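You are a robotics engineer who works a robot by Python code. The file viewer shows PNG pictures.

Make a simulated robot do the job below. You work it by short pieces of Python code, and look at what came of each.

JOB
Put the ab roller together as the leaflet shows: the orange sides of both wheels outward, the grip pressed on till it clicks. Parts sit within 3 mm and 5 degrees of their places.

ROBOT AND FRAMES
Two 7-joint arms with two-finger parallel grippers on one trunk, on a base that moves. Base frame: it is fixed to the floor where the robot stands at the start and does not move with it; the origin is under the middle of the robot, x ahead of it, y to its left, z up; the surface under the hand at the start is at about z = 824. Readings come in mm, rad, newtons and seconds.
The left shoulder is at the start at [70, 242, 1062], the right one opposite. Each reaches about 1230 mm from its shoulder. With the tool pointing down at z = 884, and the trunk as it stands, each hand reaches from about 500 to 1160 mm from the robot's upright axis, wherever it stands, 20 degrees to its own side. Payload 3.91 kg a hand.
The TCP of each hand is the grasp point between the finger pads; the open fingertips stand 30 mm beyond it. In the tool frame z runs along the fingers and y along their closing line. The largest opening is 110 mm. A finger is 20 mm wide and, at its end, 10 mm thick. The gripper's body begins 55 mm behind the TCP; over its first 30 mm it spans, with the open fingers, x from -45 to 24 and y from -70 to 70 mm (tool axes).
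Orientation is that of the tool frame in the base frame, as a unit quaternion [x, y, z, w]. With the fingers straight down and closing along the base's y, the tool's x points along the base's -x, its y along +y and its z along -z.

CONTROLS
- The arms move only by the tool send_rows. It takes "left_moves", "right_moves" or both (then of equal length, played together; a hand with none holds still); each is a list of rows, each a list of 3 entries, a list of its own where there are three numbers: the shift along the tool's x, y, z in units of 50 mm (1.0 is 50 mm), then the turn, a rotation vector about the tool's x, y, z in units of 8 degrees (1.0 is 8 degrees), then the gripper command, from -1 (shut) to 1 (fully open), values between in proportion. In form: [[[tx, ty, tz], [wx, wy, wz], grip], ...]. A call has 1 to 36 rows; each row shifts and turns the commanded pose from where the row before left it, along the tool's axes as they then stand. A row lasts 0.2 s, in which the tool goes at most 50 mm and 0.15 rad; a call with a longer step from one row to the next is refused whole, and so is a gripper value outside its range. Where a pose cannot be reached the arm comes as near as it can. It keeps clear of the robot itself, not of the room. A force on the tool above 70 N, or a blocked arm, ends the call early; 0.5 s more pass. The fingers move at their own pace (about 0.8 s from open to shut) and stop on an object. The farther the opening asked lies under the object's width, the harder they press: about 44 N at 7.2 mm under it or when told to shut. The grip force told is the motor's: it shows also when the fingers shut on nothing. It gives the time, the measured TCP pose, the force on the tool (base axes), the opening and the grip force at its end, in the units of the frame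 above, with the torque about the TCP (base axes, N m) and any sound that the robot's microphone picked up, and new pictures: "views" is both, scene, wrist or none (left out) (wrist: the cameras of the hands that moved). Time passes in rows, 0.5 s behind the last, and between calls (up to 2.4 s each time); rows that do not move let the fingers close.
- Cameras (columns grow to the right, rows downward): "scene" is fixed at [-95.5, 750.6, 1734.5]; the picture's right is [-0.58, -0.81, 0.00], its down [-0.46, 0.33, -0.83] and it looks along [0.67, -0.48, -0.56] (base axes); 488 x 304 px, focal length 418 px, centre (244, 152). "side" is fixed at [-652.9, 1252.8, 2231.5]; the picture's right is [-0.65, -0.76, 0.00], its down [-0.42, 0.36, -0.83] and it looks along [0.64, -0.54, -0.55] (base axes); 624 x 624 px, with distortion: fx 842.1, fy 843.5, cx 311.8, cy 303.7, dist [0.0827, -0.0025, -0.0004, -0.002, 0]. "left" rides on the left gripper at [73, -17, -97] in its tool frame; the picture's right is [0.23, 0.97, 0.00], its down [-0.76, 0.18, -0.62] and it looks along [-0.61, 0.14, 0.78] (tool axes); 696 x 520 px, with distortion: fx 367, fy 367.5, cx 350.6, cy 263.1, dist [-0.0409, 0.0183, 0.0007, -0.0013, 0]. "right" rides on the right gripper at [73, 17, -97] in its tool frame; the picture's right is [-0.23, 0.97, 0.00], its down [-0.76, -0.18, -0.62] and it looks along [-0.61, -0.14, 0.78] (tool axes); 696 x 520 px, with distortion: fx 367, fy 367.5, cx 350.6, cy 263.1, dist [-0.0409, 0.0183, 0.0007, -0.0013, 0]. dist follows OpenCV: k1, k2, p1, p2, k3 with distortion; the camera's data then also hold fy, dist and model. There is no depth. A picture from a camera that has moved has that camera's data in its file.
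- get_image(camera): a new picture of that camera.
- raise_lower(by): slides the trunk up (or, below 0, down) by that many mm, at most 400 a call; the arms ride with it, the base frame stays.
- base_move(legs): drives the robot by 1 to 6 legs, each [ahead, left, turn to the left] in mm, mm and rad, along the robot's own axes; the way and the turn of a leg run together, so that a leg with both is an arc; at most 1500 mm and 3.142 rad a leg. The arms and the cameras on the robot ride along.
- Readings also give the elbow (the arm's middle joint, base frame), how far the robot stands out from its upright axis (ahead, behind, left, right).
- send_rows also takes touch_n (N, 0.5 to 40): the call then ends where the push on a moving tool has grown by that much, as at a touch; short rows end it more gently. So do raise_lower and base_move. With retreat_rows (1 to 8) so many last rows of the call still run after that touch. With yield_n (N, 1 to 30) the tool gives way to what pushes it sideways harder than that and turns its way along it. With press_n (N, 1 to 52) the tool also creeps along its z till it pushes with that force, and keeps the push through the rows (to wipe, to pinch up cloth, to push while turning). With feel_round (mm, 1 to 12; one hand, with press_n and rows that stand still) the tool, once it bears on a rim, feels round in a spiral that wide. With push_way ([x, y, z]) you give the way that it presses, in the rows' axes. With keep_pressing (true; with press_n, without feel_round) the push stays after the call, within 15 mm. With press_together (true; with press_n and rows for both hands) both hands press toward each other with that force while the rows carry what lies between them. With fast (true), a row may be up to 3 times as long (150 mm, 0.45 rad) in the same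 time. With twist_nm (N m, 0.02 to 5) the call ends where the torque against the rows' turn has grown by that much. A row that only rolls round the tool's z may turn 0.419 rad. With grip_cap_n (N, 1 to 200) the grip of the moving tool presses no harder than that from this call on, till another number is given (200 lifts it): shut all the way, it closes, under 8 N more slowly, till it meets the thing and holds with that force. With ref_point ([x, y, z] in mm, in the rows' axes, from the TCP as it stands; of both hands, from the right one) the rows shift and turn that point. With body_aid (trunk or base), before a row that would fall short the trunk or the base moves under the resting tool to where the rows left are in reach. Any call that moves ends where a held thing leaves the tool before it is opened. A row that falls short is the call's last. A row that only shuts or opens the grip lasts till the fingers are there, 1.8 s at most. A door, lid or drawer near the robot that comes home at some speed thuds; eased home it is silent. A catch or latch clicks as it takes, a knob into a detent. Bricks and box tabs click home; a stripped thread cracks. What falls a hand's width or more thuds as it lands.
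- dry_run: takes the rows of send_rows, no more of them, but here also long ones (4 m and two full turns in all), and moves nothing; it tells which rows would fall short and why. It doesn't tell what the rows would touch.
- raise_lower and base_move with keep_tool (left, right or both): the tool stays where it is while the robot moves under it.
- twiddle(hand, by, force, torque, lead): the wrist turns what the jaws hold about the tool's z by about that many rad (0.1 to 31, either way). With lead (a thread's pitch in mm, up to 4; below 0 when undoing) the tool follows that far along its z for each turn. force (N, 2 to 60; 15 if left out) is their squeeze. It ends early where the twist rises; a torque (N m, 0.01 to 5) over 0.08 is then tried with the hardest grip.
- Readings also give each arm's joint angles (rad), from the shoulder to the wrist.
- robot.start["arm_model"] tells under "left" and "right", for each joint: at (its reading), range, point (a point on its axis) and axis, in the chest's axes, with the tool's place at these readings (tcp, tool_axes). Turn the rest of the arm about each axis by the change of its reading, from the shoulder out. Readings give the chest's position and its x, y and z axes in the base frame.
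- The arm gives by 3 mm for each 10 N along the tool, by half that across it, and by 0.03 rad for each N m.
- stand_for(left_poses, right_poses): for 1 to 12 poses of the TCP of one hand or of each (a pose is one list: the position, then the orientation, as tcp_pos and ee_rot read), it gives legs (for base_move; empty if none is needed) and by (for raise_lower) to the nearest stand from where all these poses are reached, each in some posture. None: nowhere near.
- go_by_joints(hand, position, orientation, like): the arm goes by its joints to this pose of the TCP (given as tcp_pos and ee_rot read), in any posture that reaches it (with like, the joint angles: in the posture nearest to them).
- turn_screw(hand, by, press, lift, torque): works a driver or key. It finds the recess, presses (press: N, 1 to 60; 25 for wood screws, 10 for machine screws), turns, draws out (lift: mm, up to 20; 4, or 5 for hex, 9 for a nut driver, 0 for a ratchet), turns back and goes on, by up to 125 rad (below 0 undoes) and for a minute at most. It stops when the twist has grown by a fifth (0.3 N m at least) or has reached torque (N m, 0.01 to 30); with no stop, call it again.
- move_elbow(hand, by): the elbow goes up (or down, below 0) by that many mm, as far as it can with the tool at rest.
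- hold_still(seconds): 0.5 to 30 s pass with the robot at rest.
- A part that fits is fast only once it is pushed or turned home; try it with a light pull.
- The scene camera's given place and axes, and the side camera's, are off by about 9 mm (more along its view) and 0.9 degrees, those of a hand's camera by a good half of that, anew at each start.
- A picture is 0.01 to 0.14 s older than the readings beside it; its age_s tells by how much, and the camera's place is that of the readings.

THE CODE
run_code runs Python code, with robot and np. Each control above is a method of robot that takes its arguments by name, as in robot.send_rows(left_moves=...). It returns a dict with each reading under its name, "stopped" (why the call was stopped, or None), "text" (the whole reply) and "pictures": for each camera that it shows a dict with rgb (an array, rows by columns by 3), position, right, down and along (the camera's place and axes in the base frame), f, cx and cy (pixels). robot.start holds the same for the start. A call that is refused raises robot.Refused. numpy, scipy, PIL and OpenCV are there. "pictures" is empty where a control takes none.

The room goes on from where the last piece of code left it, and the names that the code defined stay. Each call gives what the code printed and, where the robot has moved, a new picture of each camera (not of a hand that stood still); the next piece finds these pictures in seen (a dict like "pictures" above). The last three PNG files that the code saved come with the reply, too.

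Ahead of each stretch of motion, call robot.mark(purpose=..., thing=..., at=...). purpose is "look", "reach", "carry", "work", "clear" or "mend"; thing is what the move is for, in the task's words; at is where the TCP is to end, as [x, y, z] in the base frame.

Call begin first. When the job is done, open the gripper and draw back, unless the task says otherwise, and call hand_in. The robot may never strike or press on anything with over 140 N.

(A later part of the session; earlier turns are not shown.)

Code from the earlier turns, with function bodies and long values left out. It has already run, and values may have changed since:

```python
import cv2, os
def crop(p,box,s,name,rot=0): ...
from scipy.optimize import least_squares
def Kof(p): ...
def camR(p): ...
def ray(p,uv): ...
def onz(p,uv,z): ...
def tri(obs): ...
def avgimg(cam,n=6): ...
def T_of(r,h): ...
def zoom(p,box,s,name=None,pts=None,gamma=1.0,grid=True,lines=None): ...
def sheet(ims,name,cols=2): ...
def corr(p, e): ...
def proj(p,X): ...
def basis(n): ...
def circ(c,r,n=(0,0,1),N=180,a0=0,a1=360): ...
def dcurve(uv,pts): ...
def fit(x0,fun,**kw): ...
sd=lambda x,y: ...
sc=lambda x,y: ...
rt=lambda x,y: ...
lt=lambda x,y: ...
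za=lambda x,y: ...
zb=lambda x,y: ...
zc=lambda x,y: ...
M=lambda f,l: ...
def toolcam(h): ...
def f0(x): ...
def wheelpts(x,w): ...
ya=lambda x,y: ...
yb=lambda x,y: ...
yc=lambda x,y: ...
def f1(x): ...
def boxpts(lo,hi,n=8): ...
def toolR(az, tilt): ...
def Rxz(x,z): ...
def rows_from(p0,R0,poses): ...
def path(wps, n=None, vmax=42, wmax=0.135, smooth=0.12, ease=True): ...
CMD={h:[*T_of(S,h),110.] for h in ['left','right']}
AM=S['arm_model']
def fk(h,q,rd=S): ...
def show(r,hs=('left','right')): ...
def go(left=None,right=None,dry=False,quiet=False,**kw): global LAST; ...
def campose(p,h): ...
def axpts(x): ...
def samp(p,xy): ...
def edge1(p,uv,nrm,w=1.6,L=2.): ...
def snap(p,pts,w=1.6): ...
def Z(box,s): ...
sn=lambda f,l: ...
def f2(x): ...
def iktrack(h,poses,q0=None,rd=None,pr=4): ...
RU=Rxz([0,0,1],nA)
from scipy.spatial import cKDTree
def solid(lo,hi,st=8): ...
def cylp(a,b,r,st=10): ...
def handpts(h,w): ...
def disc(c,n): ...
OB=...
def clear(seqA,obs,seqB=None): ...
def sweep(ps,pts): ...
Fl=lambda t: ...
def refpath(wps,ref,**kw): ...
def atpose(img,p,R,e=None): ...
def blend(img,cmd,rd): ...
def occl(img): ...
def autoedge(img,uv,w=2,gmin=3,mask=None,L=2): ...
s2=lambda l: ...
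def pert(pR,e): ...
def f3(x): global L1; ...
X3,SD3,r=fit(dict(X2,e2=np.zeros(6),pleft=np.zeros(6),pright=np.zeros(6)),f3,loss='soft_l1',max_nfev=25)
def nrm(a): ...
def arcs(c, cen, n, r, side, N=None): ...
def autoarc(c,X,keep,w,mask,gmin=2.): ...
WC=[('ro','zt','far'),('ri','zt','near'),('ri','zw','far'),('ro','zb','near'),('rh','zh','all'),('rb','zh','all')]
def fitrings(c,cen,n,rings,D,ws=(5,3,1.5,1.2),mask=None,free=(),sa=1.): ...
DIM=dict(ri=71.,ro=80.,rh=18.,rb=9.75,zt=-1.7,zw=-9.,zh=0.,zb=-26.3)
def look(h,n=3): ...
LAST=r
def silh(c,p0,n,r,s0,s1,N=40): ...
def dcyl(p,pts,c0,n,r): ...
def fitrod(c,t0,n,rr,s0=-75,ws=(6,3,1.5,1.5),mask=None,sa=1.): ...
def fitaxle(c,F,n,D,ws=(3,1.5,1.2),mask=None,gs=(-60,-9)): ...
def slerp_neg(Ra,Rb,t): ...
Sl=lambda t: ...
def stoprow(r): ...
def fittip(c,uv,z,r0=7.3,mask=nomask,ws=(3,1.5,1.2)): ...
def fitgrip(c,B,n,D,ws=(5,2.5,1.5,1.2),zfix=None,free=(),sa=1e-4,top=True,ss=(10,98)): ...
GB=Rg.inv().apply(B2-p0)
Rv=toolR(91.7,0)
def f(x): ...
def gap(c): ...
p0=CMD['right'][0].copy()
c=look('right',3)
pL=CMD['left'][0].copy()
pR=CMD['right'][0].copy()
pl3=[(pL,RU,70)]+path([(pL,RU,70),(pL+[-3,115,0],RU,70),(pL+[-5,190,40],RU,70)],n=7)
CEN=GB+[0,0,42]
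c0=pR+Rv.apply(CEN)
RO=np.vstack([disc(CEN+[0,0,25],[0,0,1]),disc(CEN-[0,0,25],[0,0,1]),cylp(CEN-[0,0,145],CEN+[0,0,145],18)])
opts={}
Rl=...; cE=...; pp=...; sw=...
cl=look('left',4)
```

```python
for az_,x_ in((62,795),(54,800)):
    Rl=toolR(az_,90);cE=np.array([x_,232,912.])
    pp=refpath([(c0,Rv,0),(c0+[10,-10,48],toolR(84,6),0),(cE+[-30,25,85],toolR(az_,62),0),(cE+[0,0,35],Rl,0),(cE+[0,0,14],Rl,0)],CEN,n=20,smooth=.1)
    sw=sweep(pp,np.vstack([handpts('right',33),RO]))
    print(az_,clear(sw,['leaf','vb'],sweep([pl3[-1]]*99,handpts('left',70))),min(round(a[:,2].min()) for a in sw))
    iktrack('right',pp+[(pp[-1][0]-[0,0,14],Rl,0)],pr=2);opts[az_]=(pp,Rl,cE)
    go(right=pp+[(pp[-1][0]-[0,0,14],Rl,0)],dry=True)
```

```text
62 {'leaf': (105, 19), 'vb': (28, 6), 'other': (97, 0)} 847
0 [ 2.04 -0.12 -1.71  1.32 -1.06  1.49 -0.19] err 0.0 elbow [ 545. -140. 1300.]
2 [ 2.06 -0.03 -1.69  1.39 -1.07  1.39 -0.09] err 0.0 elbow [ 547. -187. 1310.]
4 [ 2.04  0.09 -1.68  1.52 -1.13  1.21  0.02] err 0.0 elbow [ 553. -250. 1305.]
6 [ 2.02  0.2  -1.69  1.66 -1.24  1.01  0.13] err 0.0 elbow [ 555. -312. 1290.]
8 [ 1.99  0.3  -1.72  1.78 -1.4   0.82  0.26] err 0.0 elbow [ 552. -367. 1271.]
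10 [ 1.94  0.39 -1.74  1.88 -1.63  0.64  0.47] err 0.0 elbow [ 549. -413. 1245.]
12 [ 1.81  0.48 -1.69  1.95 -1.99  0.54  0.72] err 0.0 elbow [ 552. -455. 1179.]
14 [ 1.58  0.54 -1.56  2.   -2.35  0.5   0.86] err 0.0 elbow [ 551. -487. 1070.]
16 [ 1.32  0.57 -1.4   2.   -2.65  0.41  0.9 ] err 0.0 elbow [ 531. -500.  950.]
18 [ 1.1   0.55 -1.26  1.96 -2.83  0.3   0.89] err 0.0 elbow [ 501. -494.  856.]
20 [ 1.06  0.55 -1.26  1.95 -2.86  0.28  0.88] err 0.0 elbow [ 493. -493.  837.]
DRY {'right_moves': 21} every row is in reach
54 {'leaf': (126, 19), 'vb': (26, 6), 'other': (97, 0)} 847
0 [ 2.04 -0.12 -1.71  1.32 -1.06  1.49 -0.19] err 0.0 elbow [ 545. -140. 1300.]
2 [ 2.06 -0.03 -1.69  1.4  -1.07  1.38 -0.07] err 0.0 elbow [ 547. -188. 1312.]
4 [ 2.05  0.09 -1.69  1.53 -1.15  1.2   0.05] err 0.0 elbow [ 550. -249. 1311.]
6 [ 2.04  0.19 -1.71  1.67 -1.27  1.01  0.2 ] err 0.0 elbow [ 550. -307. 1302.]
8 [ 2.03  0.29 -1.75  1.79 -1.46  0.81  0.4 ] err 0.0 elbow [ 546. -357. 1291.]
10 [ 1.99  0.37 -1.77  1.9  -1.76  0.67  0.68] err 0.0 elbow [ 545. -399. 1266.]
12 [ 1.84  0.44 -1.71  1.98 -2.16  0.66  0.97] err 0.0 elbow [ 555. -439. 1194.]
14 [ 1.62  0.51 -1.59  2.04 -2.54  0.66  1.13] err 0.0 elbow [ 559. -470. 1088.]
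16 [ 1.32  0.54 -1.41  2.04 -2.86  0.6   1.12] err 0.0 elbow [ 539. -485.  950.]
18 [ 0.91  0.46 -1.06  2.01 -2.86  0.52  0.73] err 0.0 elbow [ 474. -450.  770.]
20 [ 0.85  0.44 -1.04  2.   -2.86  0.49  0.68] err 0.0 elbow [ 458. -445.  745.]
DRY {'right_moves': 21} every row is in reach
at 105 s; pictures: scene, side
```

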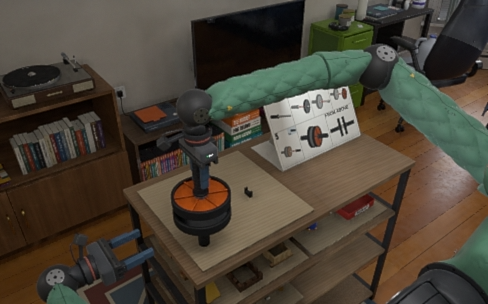

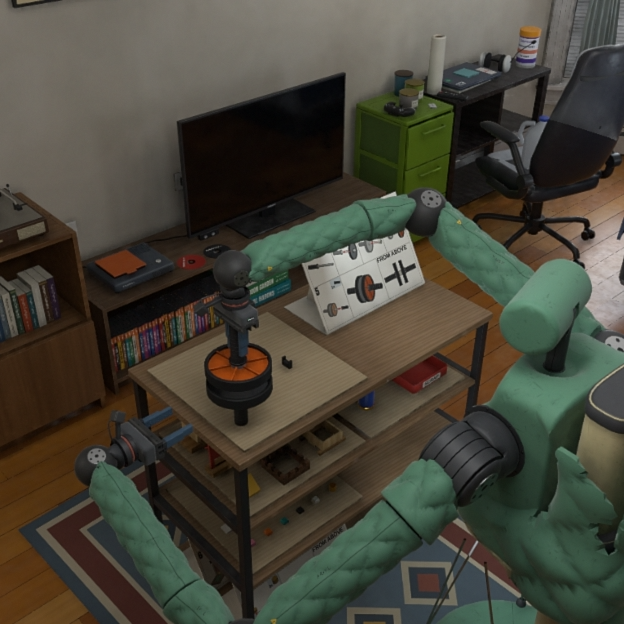

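```python
az_=84;Rl=toolR(az_,90);cE=np.array([770,238,912.])
pp=refpath([(c0,Rv,0),(c0+[8,-10,48],toolR(90,8),0),(cE+[-25,30,140],toolR(az_,62),0),(cE+[0,0,110],Rl,0)],CEN,n=17,smooth=.1)
sw=sweep(pp,np.vstack([handpts('right',33),RO]))
print(clear(sw,['leaf','vb'],sweep([pl3[-1]]*99,handpts('left',70))),min(round(a[:,2].min()) for a in sw))
q=iktrack('right',pp);J=fk('right',q,LAST)[2]
dfa=cKDTree(OB['table']).query(np.linspace(J[3],J[5],30))[0].min();print('forearm axis to table',dfa)
if dfa>85:
    robot.mark(purpose='carry',thing='ab roller, laid on its wheels on the board',at=(cE-Rl.apply(CEN)).tolist())
    r=go(right=pp)
    c=look('right',3);gap(c)
```

```text
{'leaf': (95, 16), 'vb': (54, 2), 'other': (97, 0)} 850
0 [ 2.04 -0.11 -1.71  1.33 -1.06  1.48 -0.21] err 0.0 elbow [ 546. -143. 1299.]
4 [ 1.98  0.14 -1.61  1.53 -1.11  1.19 -0.16] err 0.0 elbow [ 565. -278. 1277.]
8 [ 1.82  0.38 -1.54  1.72 -1.19  0.83 -0.18] err 0.0 elbow [ 568. -404. 1193.]
12 [ 1.56  0.53 -1.41  1.82 -1.2   0.5  -0.36] err 0.0 elbow [ 554. -482. 1062.]
16 [ 1.17  0.52 -1.13  1.82 -1.05  0.41 -0.76] err 0.0 elbow [ 521. -483.  888.]
forearm axis to table 69.15055381070334
at 105 s; pictures: none, as the robot has not moved
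```

```python
def ikelbow(h,q,p,R,z):
    rg=np.array(AM[h]['range']);z0=fk(h,q,LAST)[2][3][2]
    for zz in np.linspace(z0,z,12):
        q=least_squares(lambda q:(lambda a,b,J:np.r_[(a-p)/100,(b*R.inv()).as_rotvec()*2,(J[3][2]-zz)/300])(*fk(h,q,LAST)),np.clip(q,rg[:,0]+1e-3,rg[:,1]-1e-3),bounds=(rg[:,0],rg[:,1]),max_nfev=30).x
    return q
ppA=refpath([(c0,Rv,0),(c0+[8,-10,48],toolR(90,8),0),(cE+[-10,15,150],toolR(az_,62),0),(cE+[0,0,130],toolR(az_,76),0)],CEN,n=15,smooth=.1)
q=iktrack('right',ppA);J=fk('right',q,LAST)[2];print(cKDTree(OB['table']).query(np.linspace(J[3],J[5],30))[0].min())
ppB=refpath([(cE+[0,0,130],toolR(az_,76),0),(cE+[0,0,50],Rl,0),(cE+[0,0,14],Rl,0)],CEN,n=8)
q2=ikelbow('right',q,*ppA[-1][:2],J[3][2]+200);print(q2)
iktrack('right',ppB+[(ppB[-1][0]-[0,0,14],Rl,0)],q2)
```

```text
0 [ 2.04 -0.11 -1.71  1.33 -1.06  1.48 -0.21] err 0.0 elbow [ 546. -143. 1299.]
4 [ 1.98  0.14 -1.61  1.52 -1.1   1.21 -0.17] err 0.0 elbow [ 564. -278. 1279.]
8 [ 1.83  0.38 -1.53  1.7  -1.17  0.87 -0.21] err 0.0 elbow [ 567. -405. 1197.]
12 [ 1.57  0.54 -1.4   1.8  -1.16  0.56 -0.39] err 0.0 elbow [ 552. -485. 1071.]
14 [ 1.46  0.56 -1.34  1.81 -1.13  0.49 -0.5 ] err 0.0 elbow [ 545. -496. 1021.]
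192.91075985819822
[ 1.93  0.53 -1.93  1.81  0.21  0.27 -1.58]
0 [ 1.89  0.54 -1.91  1.81  0.21  0.26 -1.61] err 0.0 elbow [ 530. -487. 1203.]
4 [ 1.48  0.58 -1.62  1.81  0.17  0.25 -1.86] err 0.0 elbow [ 538. -508. 1017.]
8 [ 1.36  0.58 -1.59  1.78  0.15  0.27 -1.93] err 0.0 elbow [ 532. -505.  965.]
at 105 s; pictures: none, as the robot has not moved
```

```python
sw=sweep(ppA+ppB,np.vstack([handpts('right',33),RO]))
print(clear(sw,['leaf','vb'],sweep([pl3[-1]]*99,handpts('left',70))),min(round(a[:,2].min()) for a in sw))
robot.mark(purpose='carry',thing='ab roller, laid on its wheels on the board',at=(cE-Rl.apply(CEN)).tolist())
r=go(right=ppA)
c=look('right',3);gap(c)
iktrack('right',ppB+[(ppB[-1][0]-[0,0,14],Rl,0)])
```

```text
{'leaf': (66, 22), 'vb': (45, 22), 'other': (97, 0)} 847
t 108.4 stopped: None
left p [660.5 553.8 944.2] dp [-0.5 -1.2 -0.7] dR [-0.69  0.33  0.25] F [-0.3, 0.2, 0.0] T [0.02, 0.0, 0.02] w 70.5 0.0
   q [0.23, 1.014, 0.105, 1.62, 2.585, -1.55, 1.913] elbow [171.3, 702.9, 796.3]
right p [ 761.3  137.3 1064.9] dp [ 1.51 -2.08 -1.06] dR [-0.78  0.12 -0.42] F [-0.5, -0.5, -7.2] T [-0.71, 0.09, -0.01] w 32.9 43.8
   q [1.487, 0.571, -1.363, 1.834, -1.15, 0.475, -0.464] elbow [544.8, -503.3, 1026.6]
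    ["right joints allow a turn about the tool's z of: [5.411, -2.618]"] [8.9, 2.4, 1064.5]
right campose-cmd [ 1.59 -3.36 -1.39] [-0.93  0.12 -0.29]
c [ 765.9   199.82 1050.42] +- [0.06 0.08 0.09] n [ -5.65 -55.43  13.4 ] +- [0.09 0.2 ] medres 0.18701853885057954 112 {}
gap 2.70895792895399 flange shift px 0.19995743354458614
0 [ 1.44  0.56 -1.34  1.81 -1.13  0.47 -0.51] err 0.0 elbow [ 545. -497. 1009.]
4 [ 1.11  0.52 -1.15  1.81 -1.04  0.41 -0.85] err 0.0 elbow [ 511. -484.  859.]
8 [ 1.    0.5  -1.11  1.78 -1.02  0.43 -0.97] err 0.0 elbow [ 490. -474.  809.]
at 108 s; pictures: scene, right, side
```

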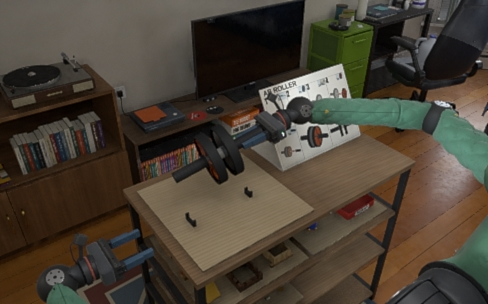

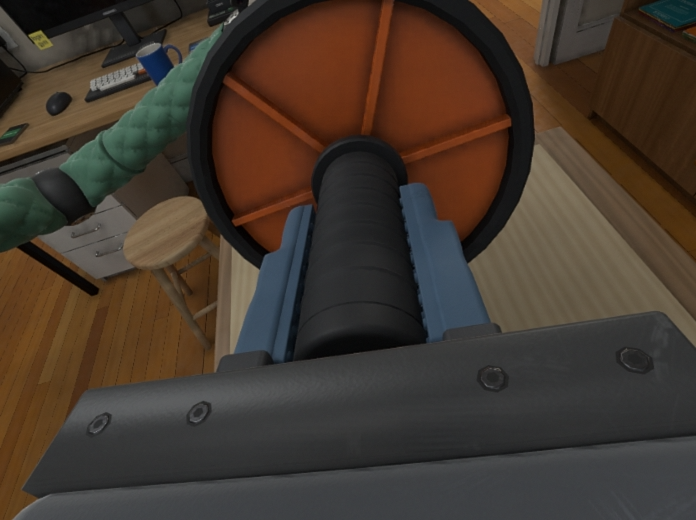

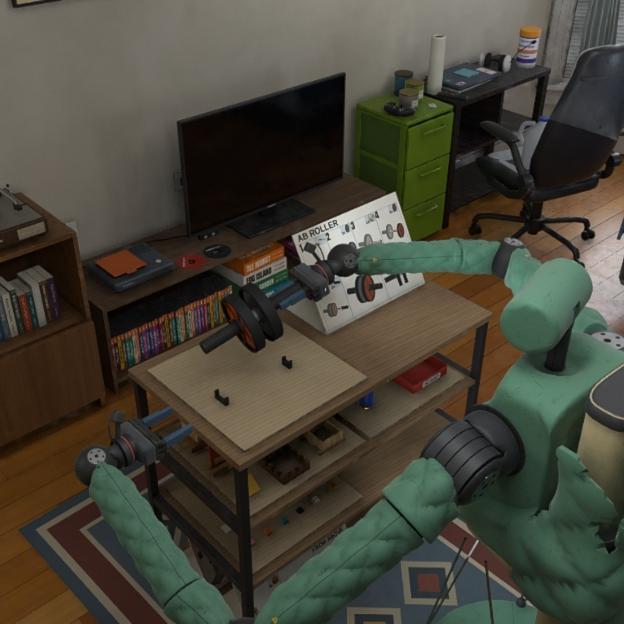

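```python
r=robot.move_elbow(hand='right',by=235);LAST=r;show(r,['right'])
q=iktrack('right',ppB+[(ppB[-1][0]-[0,0,14],Rl,0)]);J=fk('right',q,LAST)[2]
if J[3][2]>925:
    r=go(right=ppB)
    p1=CMD['right'][0].copy();dl=(4,7,9,10.5,12,13.5,15,16.5,18)
    if r['right_elbow'][2]>925 and not r['stopped']:
        r=go(right=[(p1-[0,0,d],Rl,0) for d in dl],touch_n=4.5)
        k=stoprow(r);print(k)
        if k: CMD['right'][0]=p1-[0,0,dl[k-1]-2]
        c=look('right',3);gap(c)
```

```text
t 111.0 stopped: None
right p [ 760.4  136.9 1063.8] dp [ 0.61 -2.48 -2.16] dR [-0.55  0.13 -0.19] F [0.3, 0.2, -6.5] T [-0.66, 0.06, 0.01] w 32.9 43.9
   q [2.03, 0.504, -2.054, 1.833, 0.555, 0.284, -1.874] elbow [517.7, -474.8, 1262.0]
    [] [8.7, 2.4, 1062.8]
0 [ 1.98  0.51 -2.02  1.81  0.56  0.29 -1.9 ] err 0.0 elbow [ 525. -475. 1241.]
4 [ 1.57  0.57 -1.75  1.81  0.54  0.27 -2.17] err 0.0 elbow [ 544. -505. 1056.]
8 [ 1.47  0.57 -1.72  1.78  0.52  0.3  -2.24] err 0.0 elbow [ 542. -502. 1007.]
t 113.7 stopped: None
left p [660.5 553.6 944.2] dp [-0.5 -1.4 -0.7] dR [-0.69  0.22  0.14] F [0.6, -0.7, -0.8] T [0.0, 0.03, -0.02] w 70.5 0.0
   q [0.23, 1.018, 0.101, 1.62, 2.588, -1.548, 1.909] elbow [168.1, 704.1, 797.6]
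right p [759.6 135.3 922.8] dp [ 0.11 -1.25 -2.47] dR [-0.21  0.36 -0.54] F [-0.5, 0.3, -6.9] T [-0.68, 0.06, -0.01] w 32.9 44.1
   q [1.503, 0.579, -1.742, 1.813, 0.607, 0.279, -2.307] elbow [540.5, -508.4, 1021.6]
    ["right joints allow a turn about the tool's z of: [5.76, -2.269]"] [7.5, 3.0, 1065.1]
t 116.0 stopped: stopped in row 9 (right hand): the force on the tool changed by as much as was asked; the commanded pose now lies on the row's line, as far along as the tool got
left p [660.5 553.6 944.2] dp [-0.5 -1.4 -0.7] dR [-0.63  0.28  0.31] F [0.9, -0.2, -0.1] T [0.03, -0.02, 0.01] w 70.5 0.1
   q [0.23, 1.018, 0.101, 1.62, 2.588, -1.548, 1.909] elbow [168.1, 704.1, 797.6]
right p [760.2 135.6 908.5] dp [ 0.71 -0.95  1.23] dR [ 1.04  0.06 -0.42] F [-0.1, -0.4, -3.1] T [-0.42, 0.07, -0.06] w 32.9 44.4
   q [1.464, 0.578, -1.726, 1.803, 0.625, 0.295, -2.354] elbow [540.4, -507.8, 1006.9]
    ["right joints allow a turn about the tool's z of: [5.76, -2.094]", "stopped in row 9 (right hand): the force on the tool changed by as much as was asked; the commanded pose now lies on the row's line, as far along as the tool got"] [7.3, 3.1, 1065.1]
9
right campose-cmd [-0.44 -1.6   0.99] [ 0.84  0.12 -0.38]
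c [765.85 198.28 909.53] +- [0.07 0.06 0.11] n [ -5.88 -56.99   0.58] +- [0.1 0.2] medres 0.1818276902534185 116 {}
gap 2.063269164967244 flange shift px 0.5998761895495428
at 116 s; pictures: scene, right, side
```

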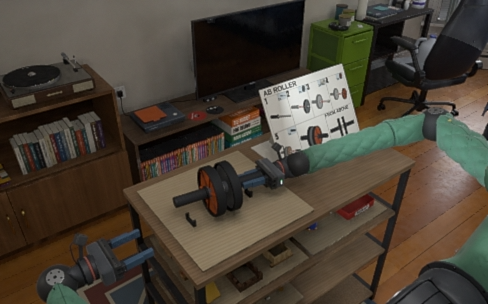

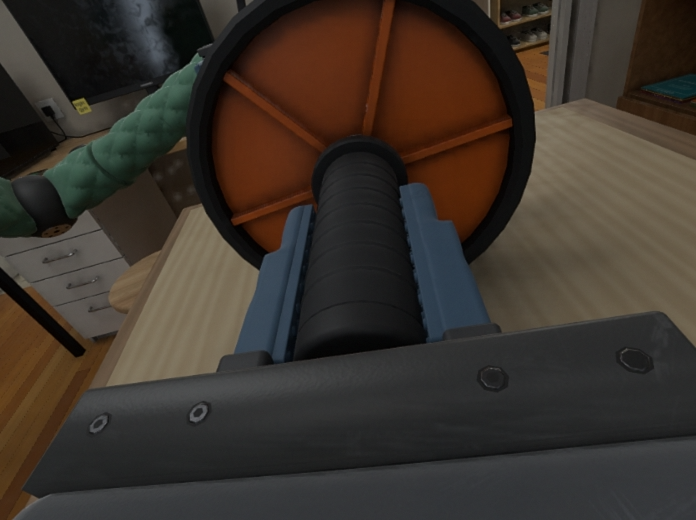

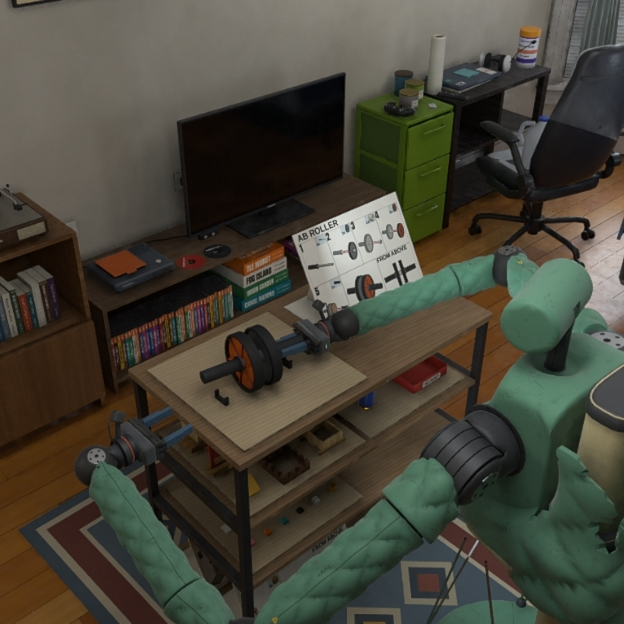

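```python
p1=CMD['right'][0].copy();u=Rl.apply([0,0,1]);pend=p1-u*130+[-40,0,130]
robot.mark(purpose='clear',thing='ab roller',at=pend.tolist())
r=go(right=[(p1,Rl,76)])
def wheelpose(c,w,n):
    mm=occl(c).astype(np.uint8);uv=proj(c,w)[0].astype(int);cv2.circle(mm,tuple(map(int,uv)),56,1,-1);cv2.rectangle(mm,(int(uv[0])-65,int(uv[1])),(int(uv[0])+70,380),1,-1)
    return fitrings(c,w,n,WC[:3],DIM,ws=(8,4,2,1.2),mask=mm>0,sa=.03)[:2]
w,n=np.array([765.85,198.3,909.5]),-u
for i in range(2):
    c=look('right',2);w,n=wheelpose(c,w,n)
r=robot.hold_still(seconds=1.0)
c=look('right',2);w,n=wheelpose(c,w,n)
```

```text
t 117.0 stopped: None
left p [660.4 553.6 944.3] dp [-0.6 -1.4 -0.6] dR [-0.63  0.28  0.08] F [-0.1, -0.1, -0.8] T [0.01, 0.0, -0.02] w 70.5 0.0
   q [0.23, 1.018, 0.101, 1.618, 2.588, -1.548, 1.909] elbow [168.1, 704.1, 797.6]
right p [758.6 137.  909.9] dp [-0.89  0.45  0.63] dR [-0.16  0.18 -0.25] F [1.7, 0.4, 0.7] T [0.0, 0.0, 0.0] w 76.3 0.1
   q [1.491, 0.576, -1.751, 1.805, 0.616, 0.291, -2.332] elbow [540.9, -510.3, 1016.1]
    ["right joints allow a turn about the tool's z of: [5.76, -2.094]"] [7.0, 3.0, 1065.1]
right campose-cmd [-2.32 -0.55  2.23] [-0.38  0.33 -0.27]
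c [766.65 198.02 909.78] +- [0.08 0.06 0.1 ] n [ -6.09 -56.97  -0.62] +- [0.12 0.15] medres 0.184082524469058 98 {}
right campose-cmd [-2.32 -0.55  2.23] [-0.38  0.33 -0.27]
c [766.66 198.01 909.82] +- [0.08 0.06 0.12] n [ -6.08 -56.97  -0.61] +- [0.12 0.17] medres 0.18623005811184656 98 {}
right campose-cmd [-2.12 -0.44  2.14] [-0.37  0.32 -0.26]
c [766.71 197.92 910.05] +- [0.08 0.06 0.11] n [ -6.1  -56.97  -0.54] +- [0.12 0.17] medres 0.18895470486371502 99 {}
at 118 s; pictures: scene, right, side
```

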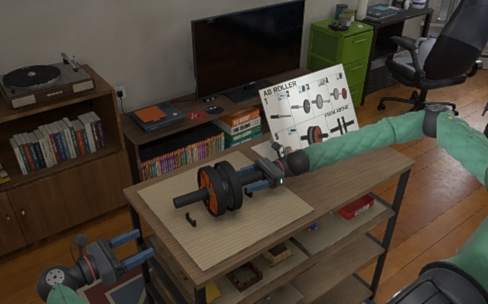

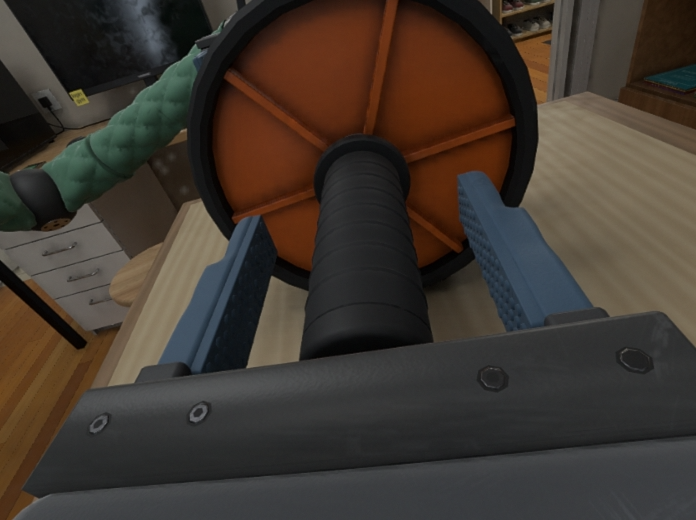

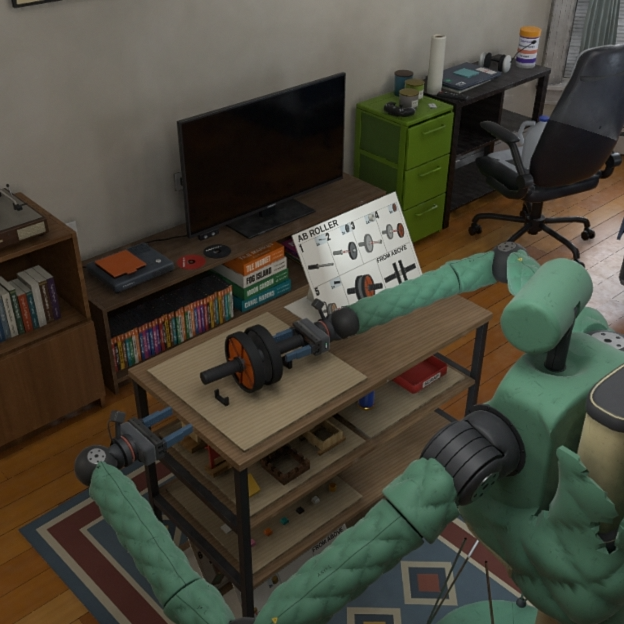

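```python
pend=np.array([738,55,1075.])
robot.mark(purpose='clear',thing='ab roller',at=pend.tolist())
ps=path([CMD['right'],(p1-u*45+[0,0,25],Rl,76),(pend,toolR(84,68),76)],n=8)
ROw=p1+Rl.apply(RO);sw=sweep(ps,handpts('right',76))
dd=[round(cKDTree(ROw).query(a)[0].min()) for a in sw];cc=clear(sw,['leaf','vb']);print(dd,cc)
r=go(right=ps)
c=look('right',4);S5,_=avgimg('side',5);cl=look('left',4)
zoom(c,(200,20,520,340),3.5,'a.png',gamma=.55,grid=False)
zoom(S5,(185,300,330,410),7,'b.png',gamma=.6,grid=False)
zoom(cl,(20,0,380,300),3.5,'c.png',gamma=.5,grid=False)
```

```text
[21, 21, 30, 48, 73, 99, 120, 130] {'leaf': (49, 2), 'vb': (49, 0)}
t 120.1 stopped: None
left p [660.8 553.4 944.2] dp [-0.2 -1.6 -0.7] dR [-0.69  0.33  0.25] F [0.5, -0.9, 0.1] T [0.02, 0.0, -0.03] w 70.5 0.0
   q [0.232, 1.016, 0.098, 1.616, 2.587, -1.548, 1.909] elbow [173.8, 703.5, 797.1]
right p [ 734.8   53.4 1075.4] dp [-3.2 -1.6  0.4] dR [ 0.06  0.17 -0.34] F [0.2, 0.3, -0.5] T [-0.01, -0.01, 0.03] w 76.3 0.0
   q [2.182, 0.613, -2.18, 1.932, 0.283, 0.344, -1.585] elbow [459.0, -529.4, 1311.4]
    ["right joints allow a turn about the tool's z of: [5.061, -2.618]"] [7.1, 2.2, 1065.7]
right campose-cmd [-4.07 -2.27  0.92] [ 0.02  0.09 -0.32]
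left campose-cmd [-1.77 -1.93 -1.27] [-0.5   0.31  0.14]
at 120 s; pictures: scene, right, side, a.png, b.png, c.png
```

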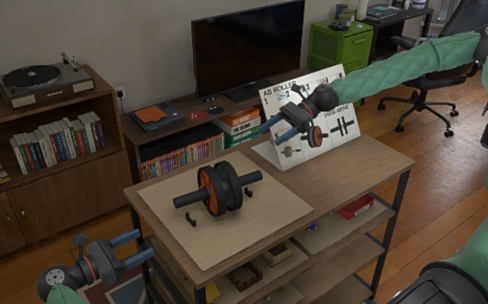

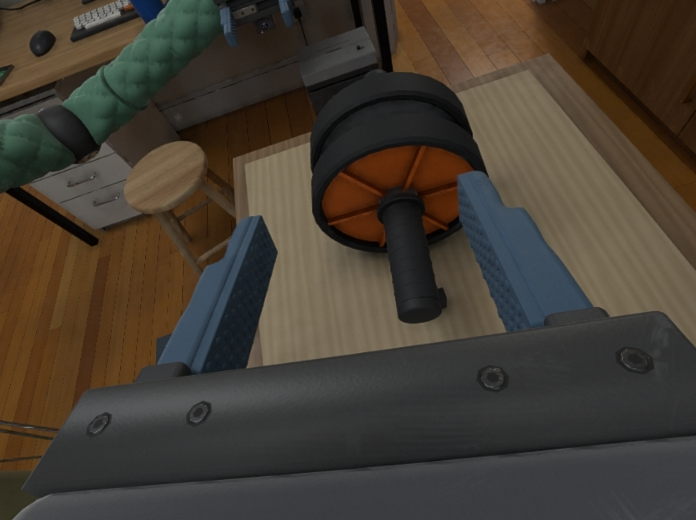

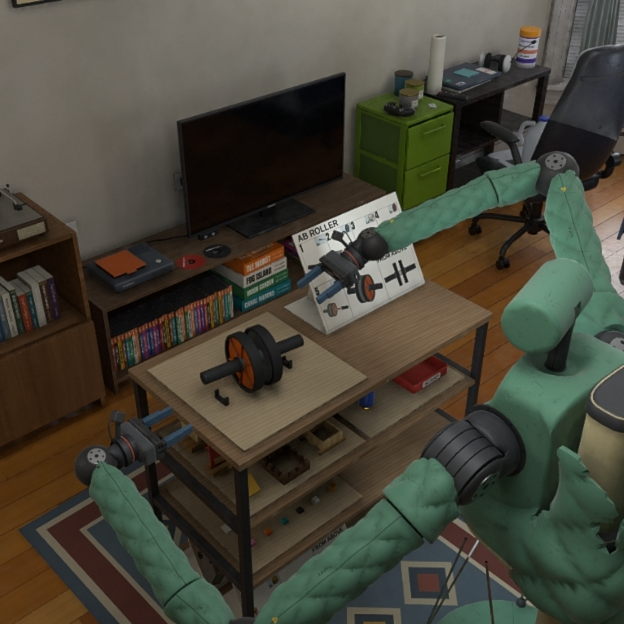

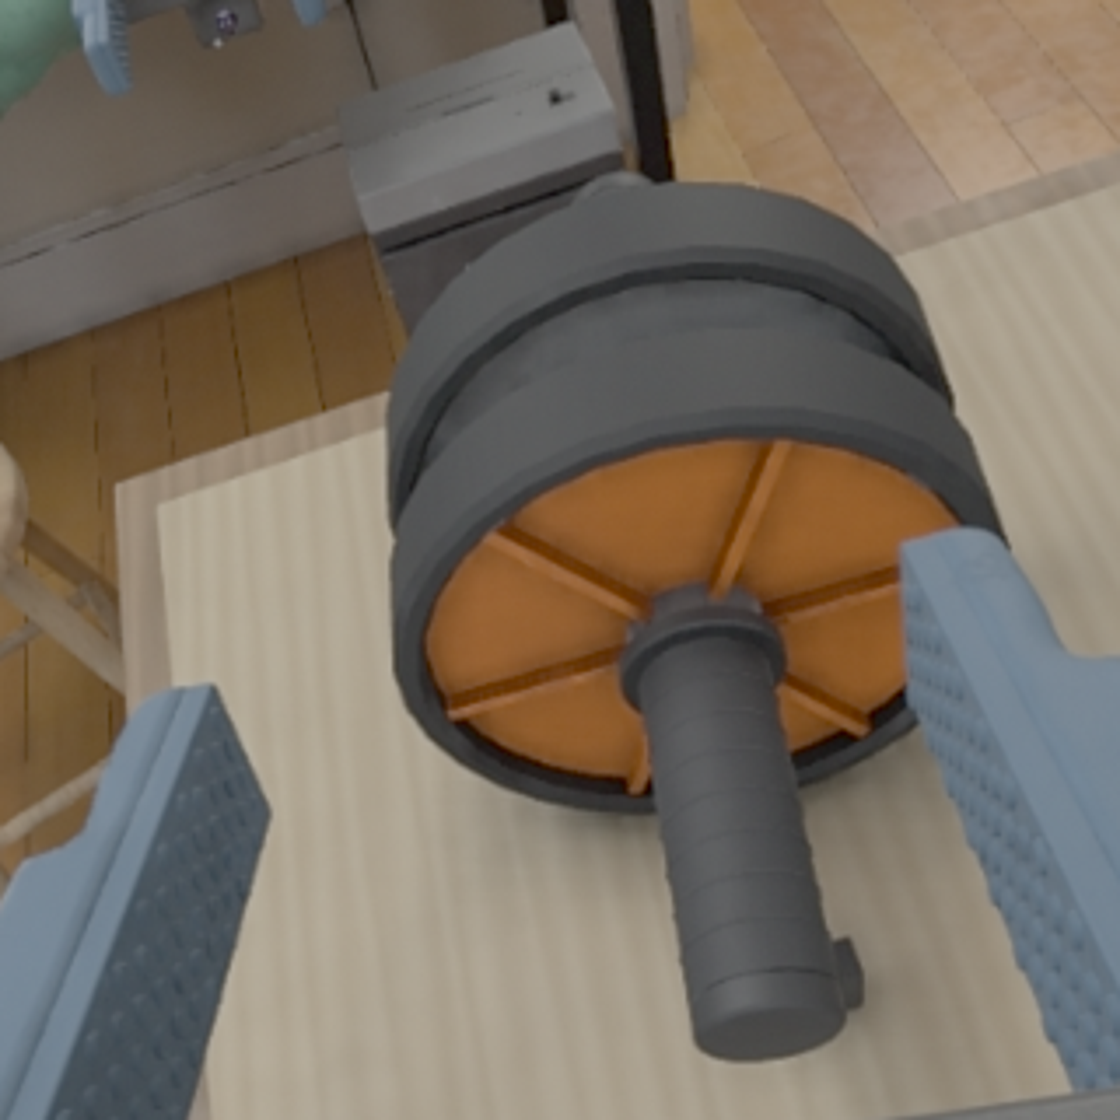

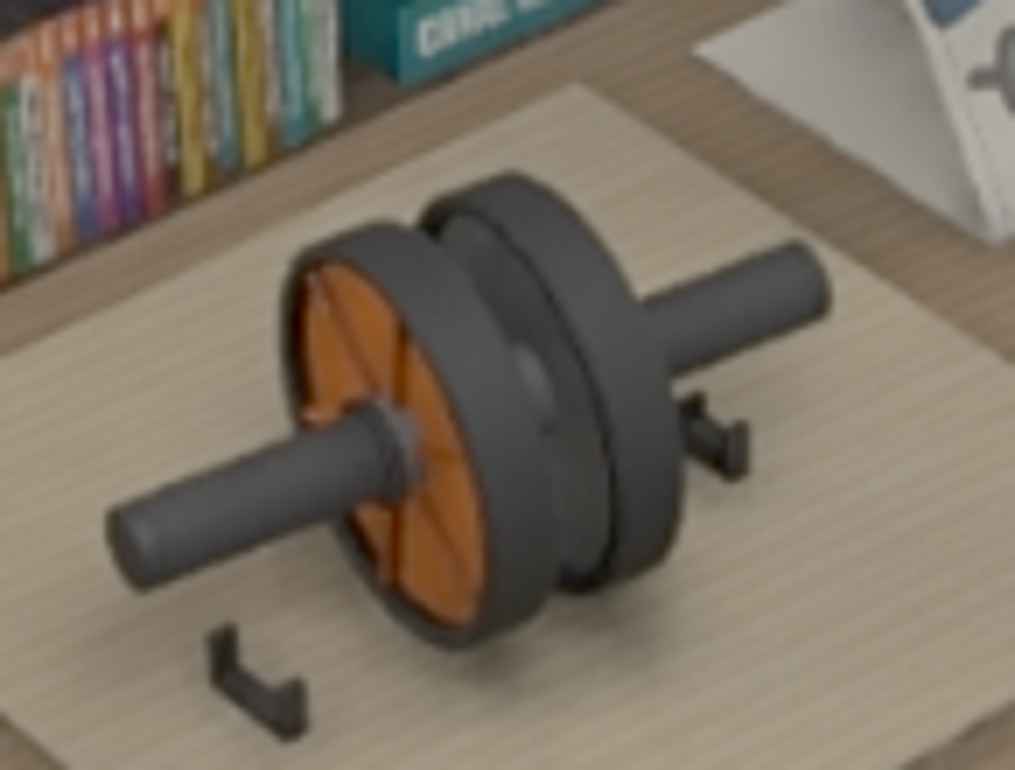

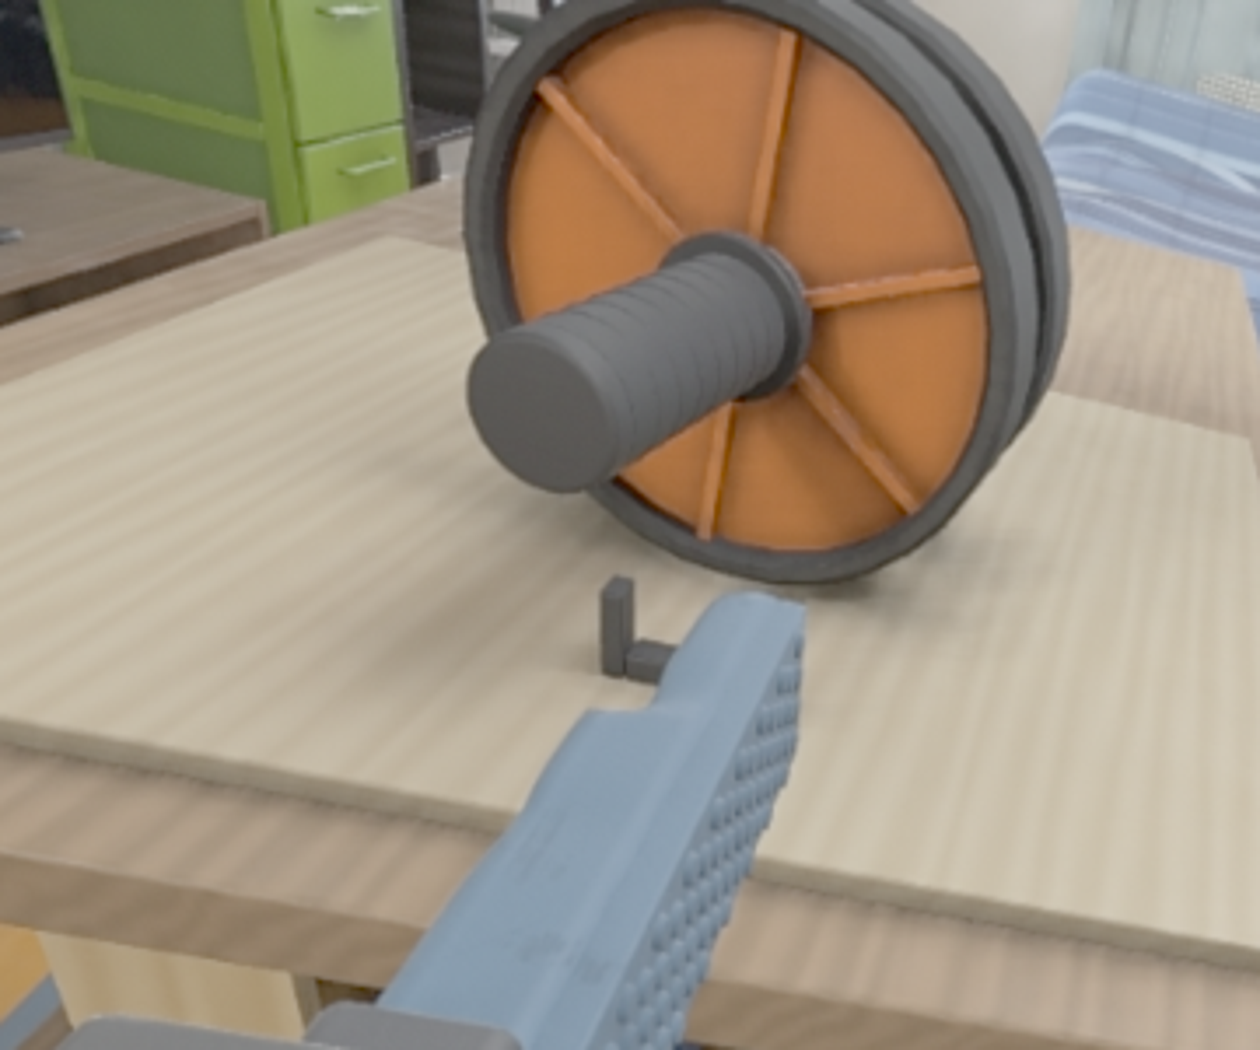

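```python
mm=occl(c).astype(np.uint8);cv2.line(mm,(400,208),(420,310),1,56)
w,n,pts,_=fitrings(c,[769,199,910],-u,WC[:4],DIM,ws=(6,3,1.5,1.2),mask=mm>0,sa=.03)
m2=occl(c).astype(np.uint8)
for z in (-1.7,-26.3): cv2.fillPoly(m2,[proj(c,circ(w+n*z,82,n)).astype(np.int32)],1)
w1,n1,p1_,_=fitrings(c,w-50.5*n,n,[('ri','zt','near'),('ro','zb','near')],DIM,ws=(2.5,1.5,1.2),mask=m2>0,sa=.03)
print('wheel spacing',(w-w1)@n,'angle',np.degrees(np.arccos(n@n1)))
X,k=arcs(c,w+n*104,n,17.1,'far',60);e=autoarc(c,X,k,3,np.zeros((520,696),bool),5)
x,_,_r=fit(dict(s=104.),lambda x:[dcurve(proj(c,circ(w+n*x['s'],17.1,n)),e)]);print('grip gap',x['s']-102.9)
c2=look('right',2);print(fitrings(c2,w,n,WC[:4],DIM,ws=(2,1.2),mask=mm>0,sa=.03)[0]-w)
```

```text
c [769.66 198.7  910.56] +- [0.05 0.2  0.2 ] n [ -6.21 -56.96  -0.09] +- [0.08 0.07] medres 0.10918380498838035 140 {}
c [775.37 259.14 907.44] +- [0.25 2.01 1.03] n [ -5.82 -56.97  -2.  ] +- [0.21 0.57] medres 0.10282449082505285 81 {}
wheel spacing 60.702041722621075 angle 1.9519975564688512
grip gap 2.41351526670951
right campose-cmd [-4.07 -2.27  0.92] [ 0.02  0.09 -0.32]
c [769.67 198.7  910.55] +- [0.05 0.2  0.2 ] n [ -6.21 -56.96  -0.09] +- [0.08 0.07] medres 0.11652917494005133 141 {}
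[ 0.01  0.01 -0.01]
at 120 s; pictures: none, as the robot has not moved
```

```python
def along(cam,w,n,s0,r,side,mask,ww=3):
    s=s0
    for w_ in (ww,1.2):
        X,k=arcs(cam,w+n*s,n,r,side,160);e=autoarc(cam,X,k,w_,mask,3)
        x,_,_r=fit(dict(s=s),lambda x:[dcurve(proj(cam,circ(w+n*x['s'],r,n)),e)/.3],loss='cauchy');s=x['s']
    return round(s,2),len(e),round(np.median(abs(_r.fun))*.3,2)
print('far wheel inner rim edge (expect -52.2)',along(c,w,n,-52.2,71,'near',m2>0))
print('far wheel outer edge (expect -76.8)',along(c,w,n,-76.8,80,'near',m2>0))
ml=occl(cl).astype(np.uint8);cv2.line(ml,(228,90),(175,118),1,54)
wl,nl,_,_=fitrings(cl,w-78.5*n,-n,WC[:3],DIM,ws=(8,4,2,1.2),mask=ml>0,sa=.03)
print('hub face to hub face (expect 78.5)',(w-wl)@n,'angle',np.degrees(np.arccos(-n@nl)))
cs_=corr(S5,X3['side']);wt=w+[-3.5,-2,.7]
zoom(cs_,(185,300,330,410),7,'b.png',gamma=.6,grid=False,pts=proj(cs_,np.vstack([circ(wt+n*s,r,n,N=N) for s,r,N in[(-1.7,80,50),(-26.3,80,50),(-52.2,80,50),(-76.8,80,50),(105.3,17,16),(-181.5,17,16)]])))
```

```text
far wheel inner rim edge (expect -52.2) (np.float64(-55.88), 52, np.float64(0.3))
far wheel outer edge (expect -76.8) (np.float64(-80.99), 46, np.float64(0.4))
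c [776.23 274.48 910.23] +- [0.09 0.33 0.1 ] n [ 6.19 56.96  0.85] +- [0.15 0.14] medres 0.10317073194741005 129 {}
hub face to hub face (expect 78.5) 76.0503070341756 angle 0.7658107177861595
at 120 s; pictures: b.png
```

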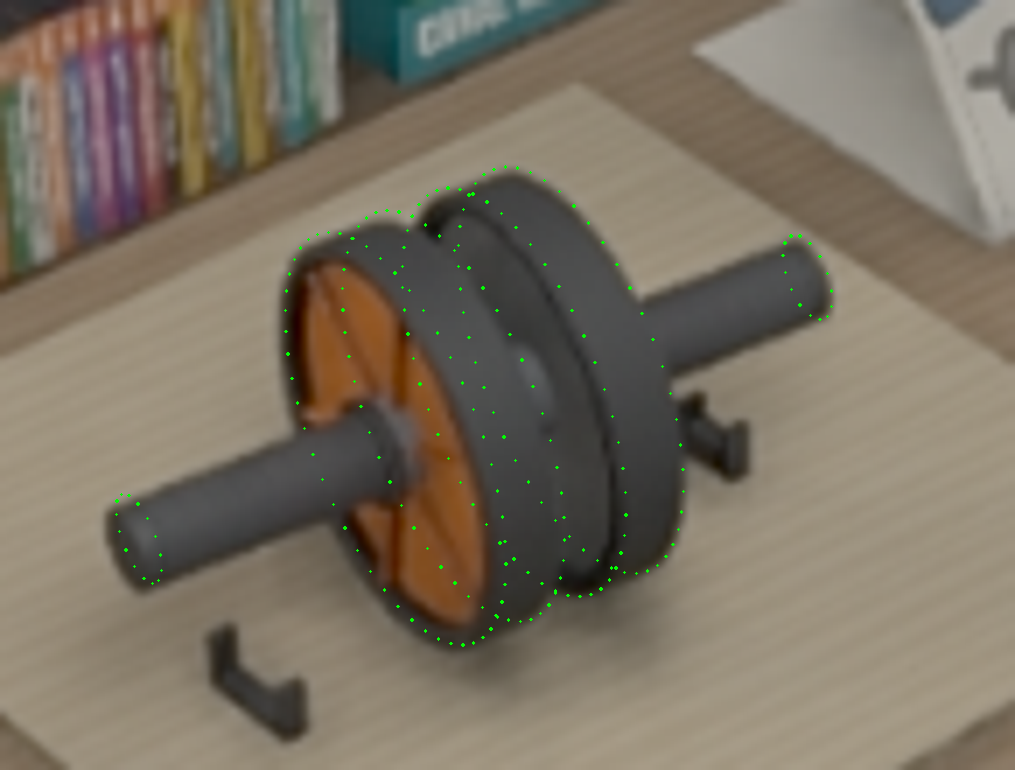

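Request:
hand_in()

```text
Handed in.
```

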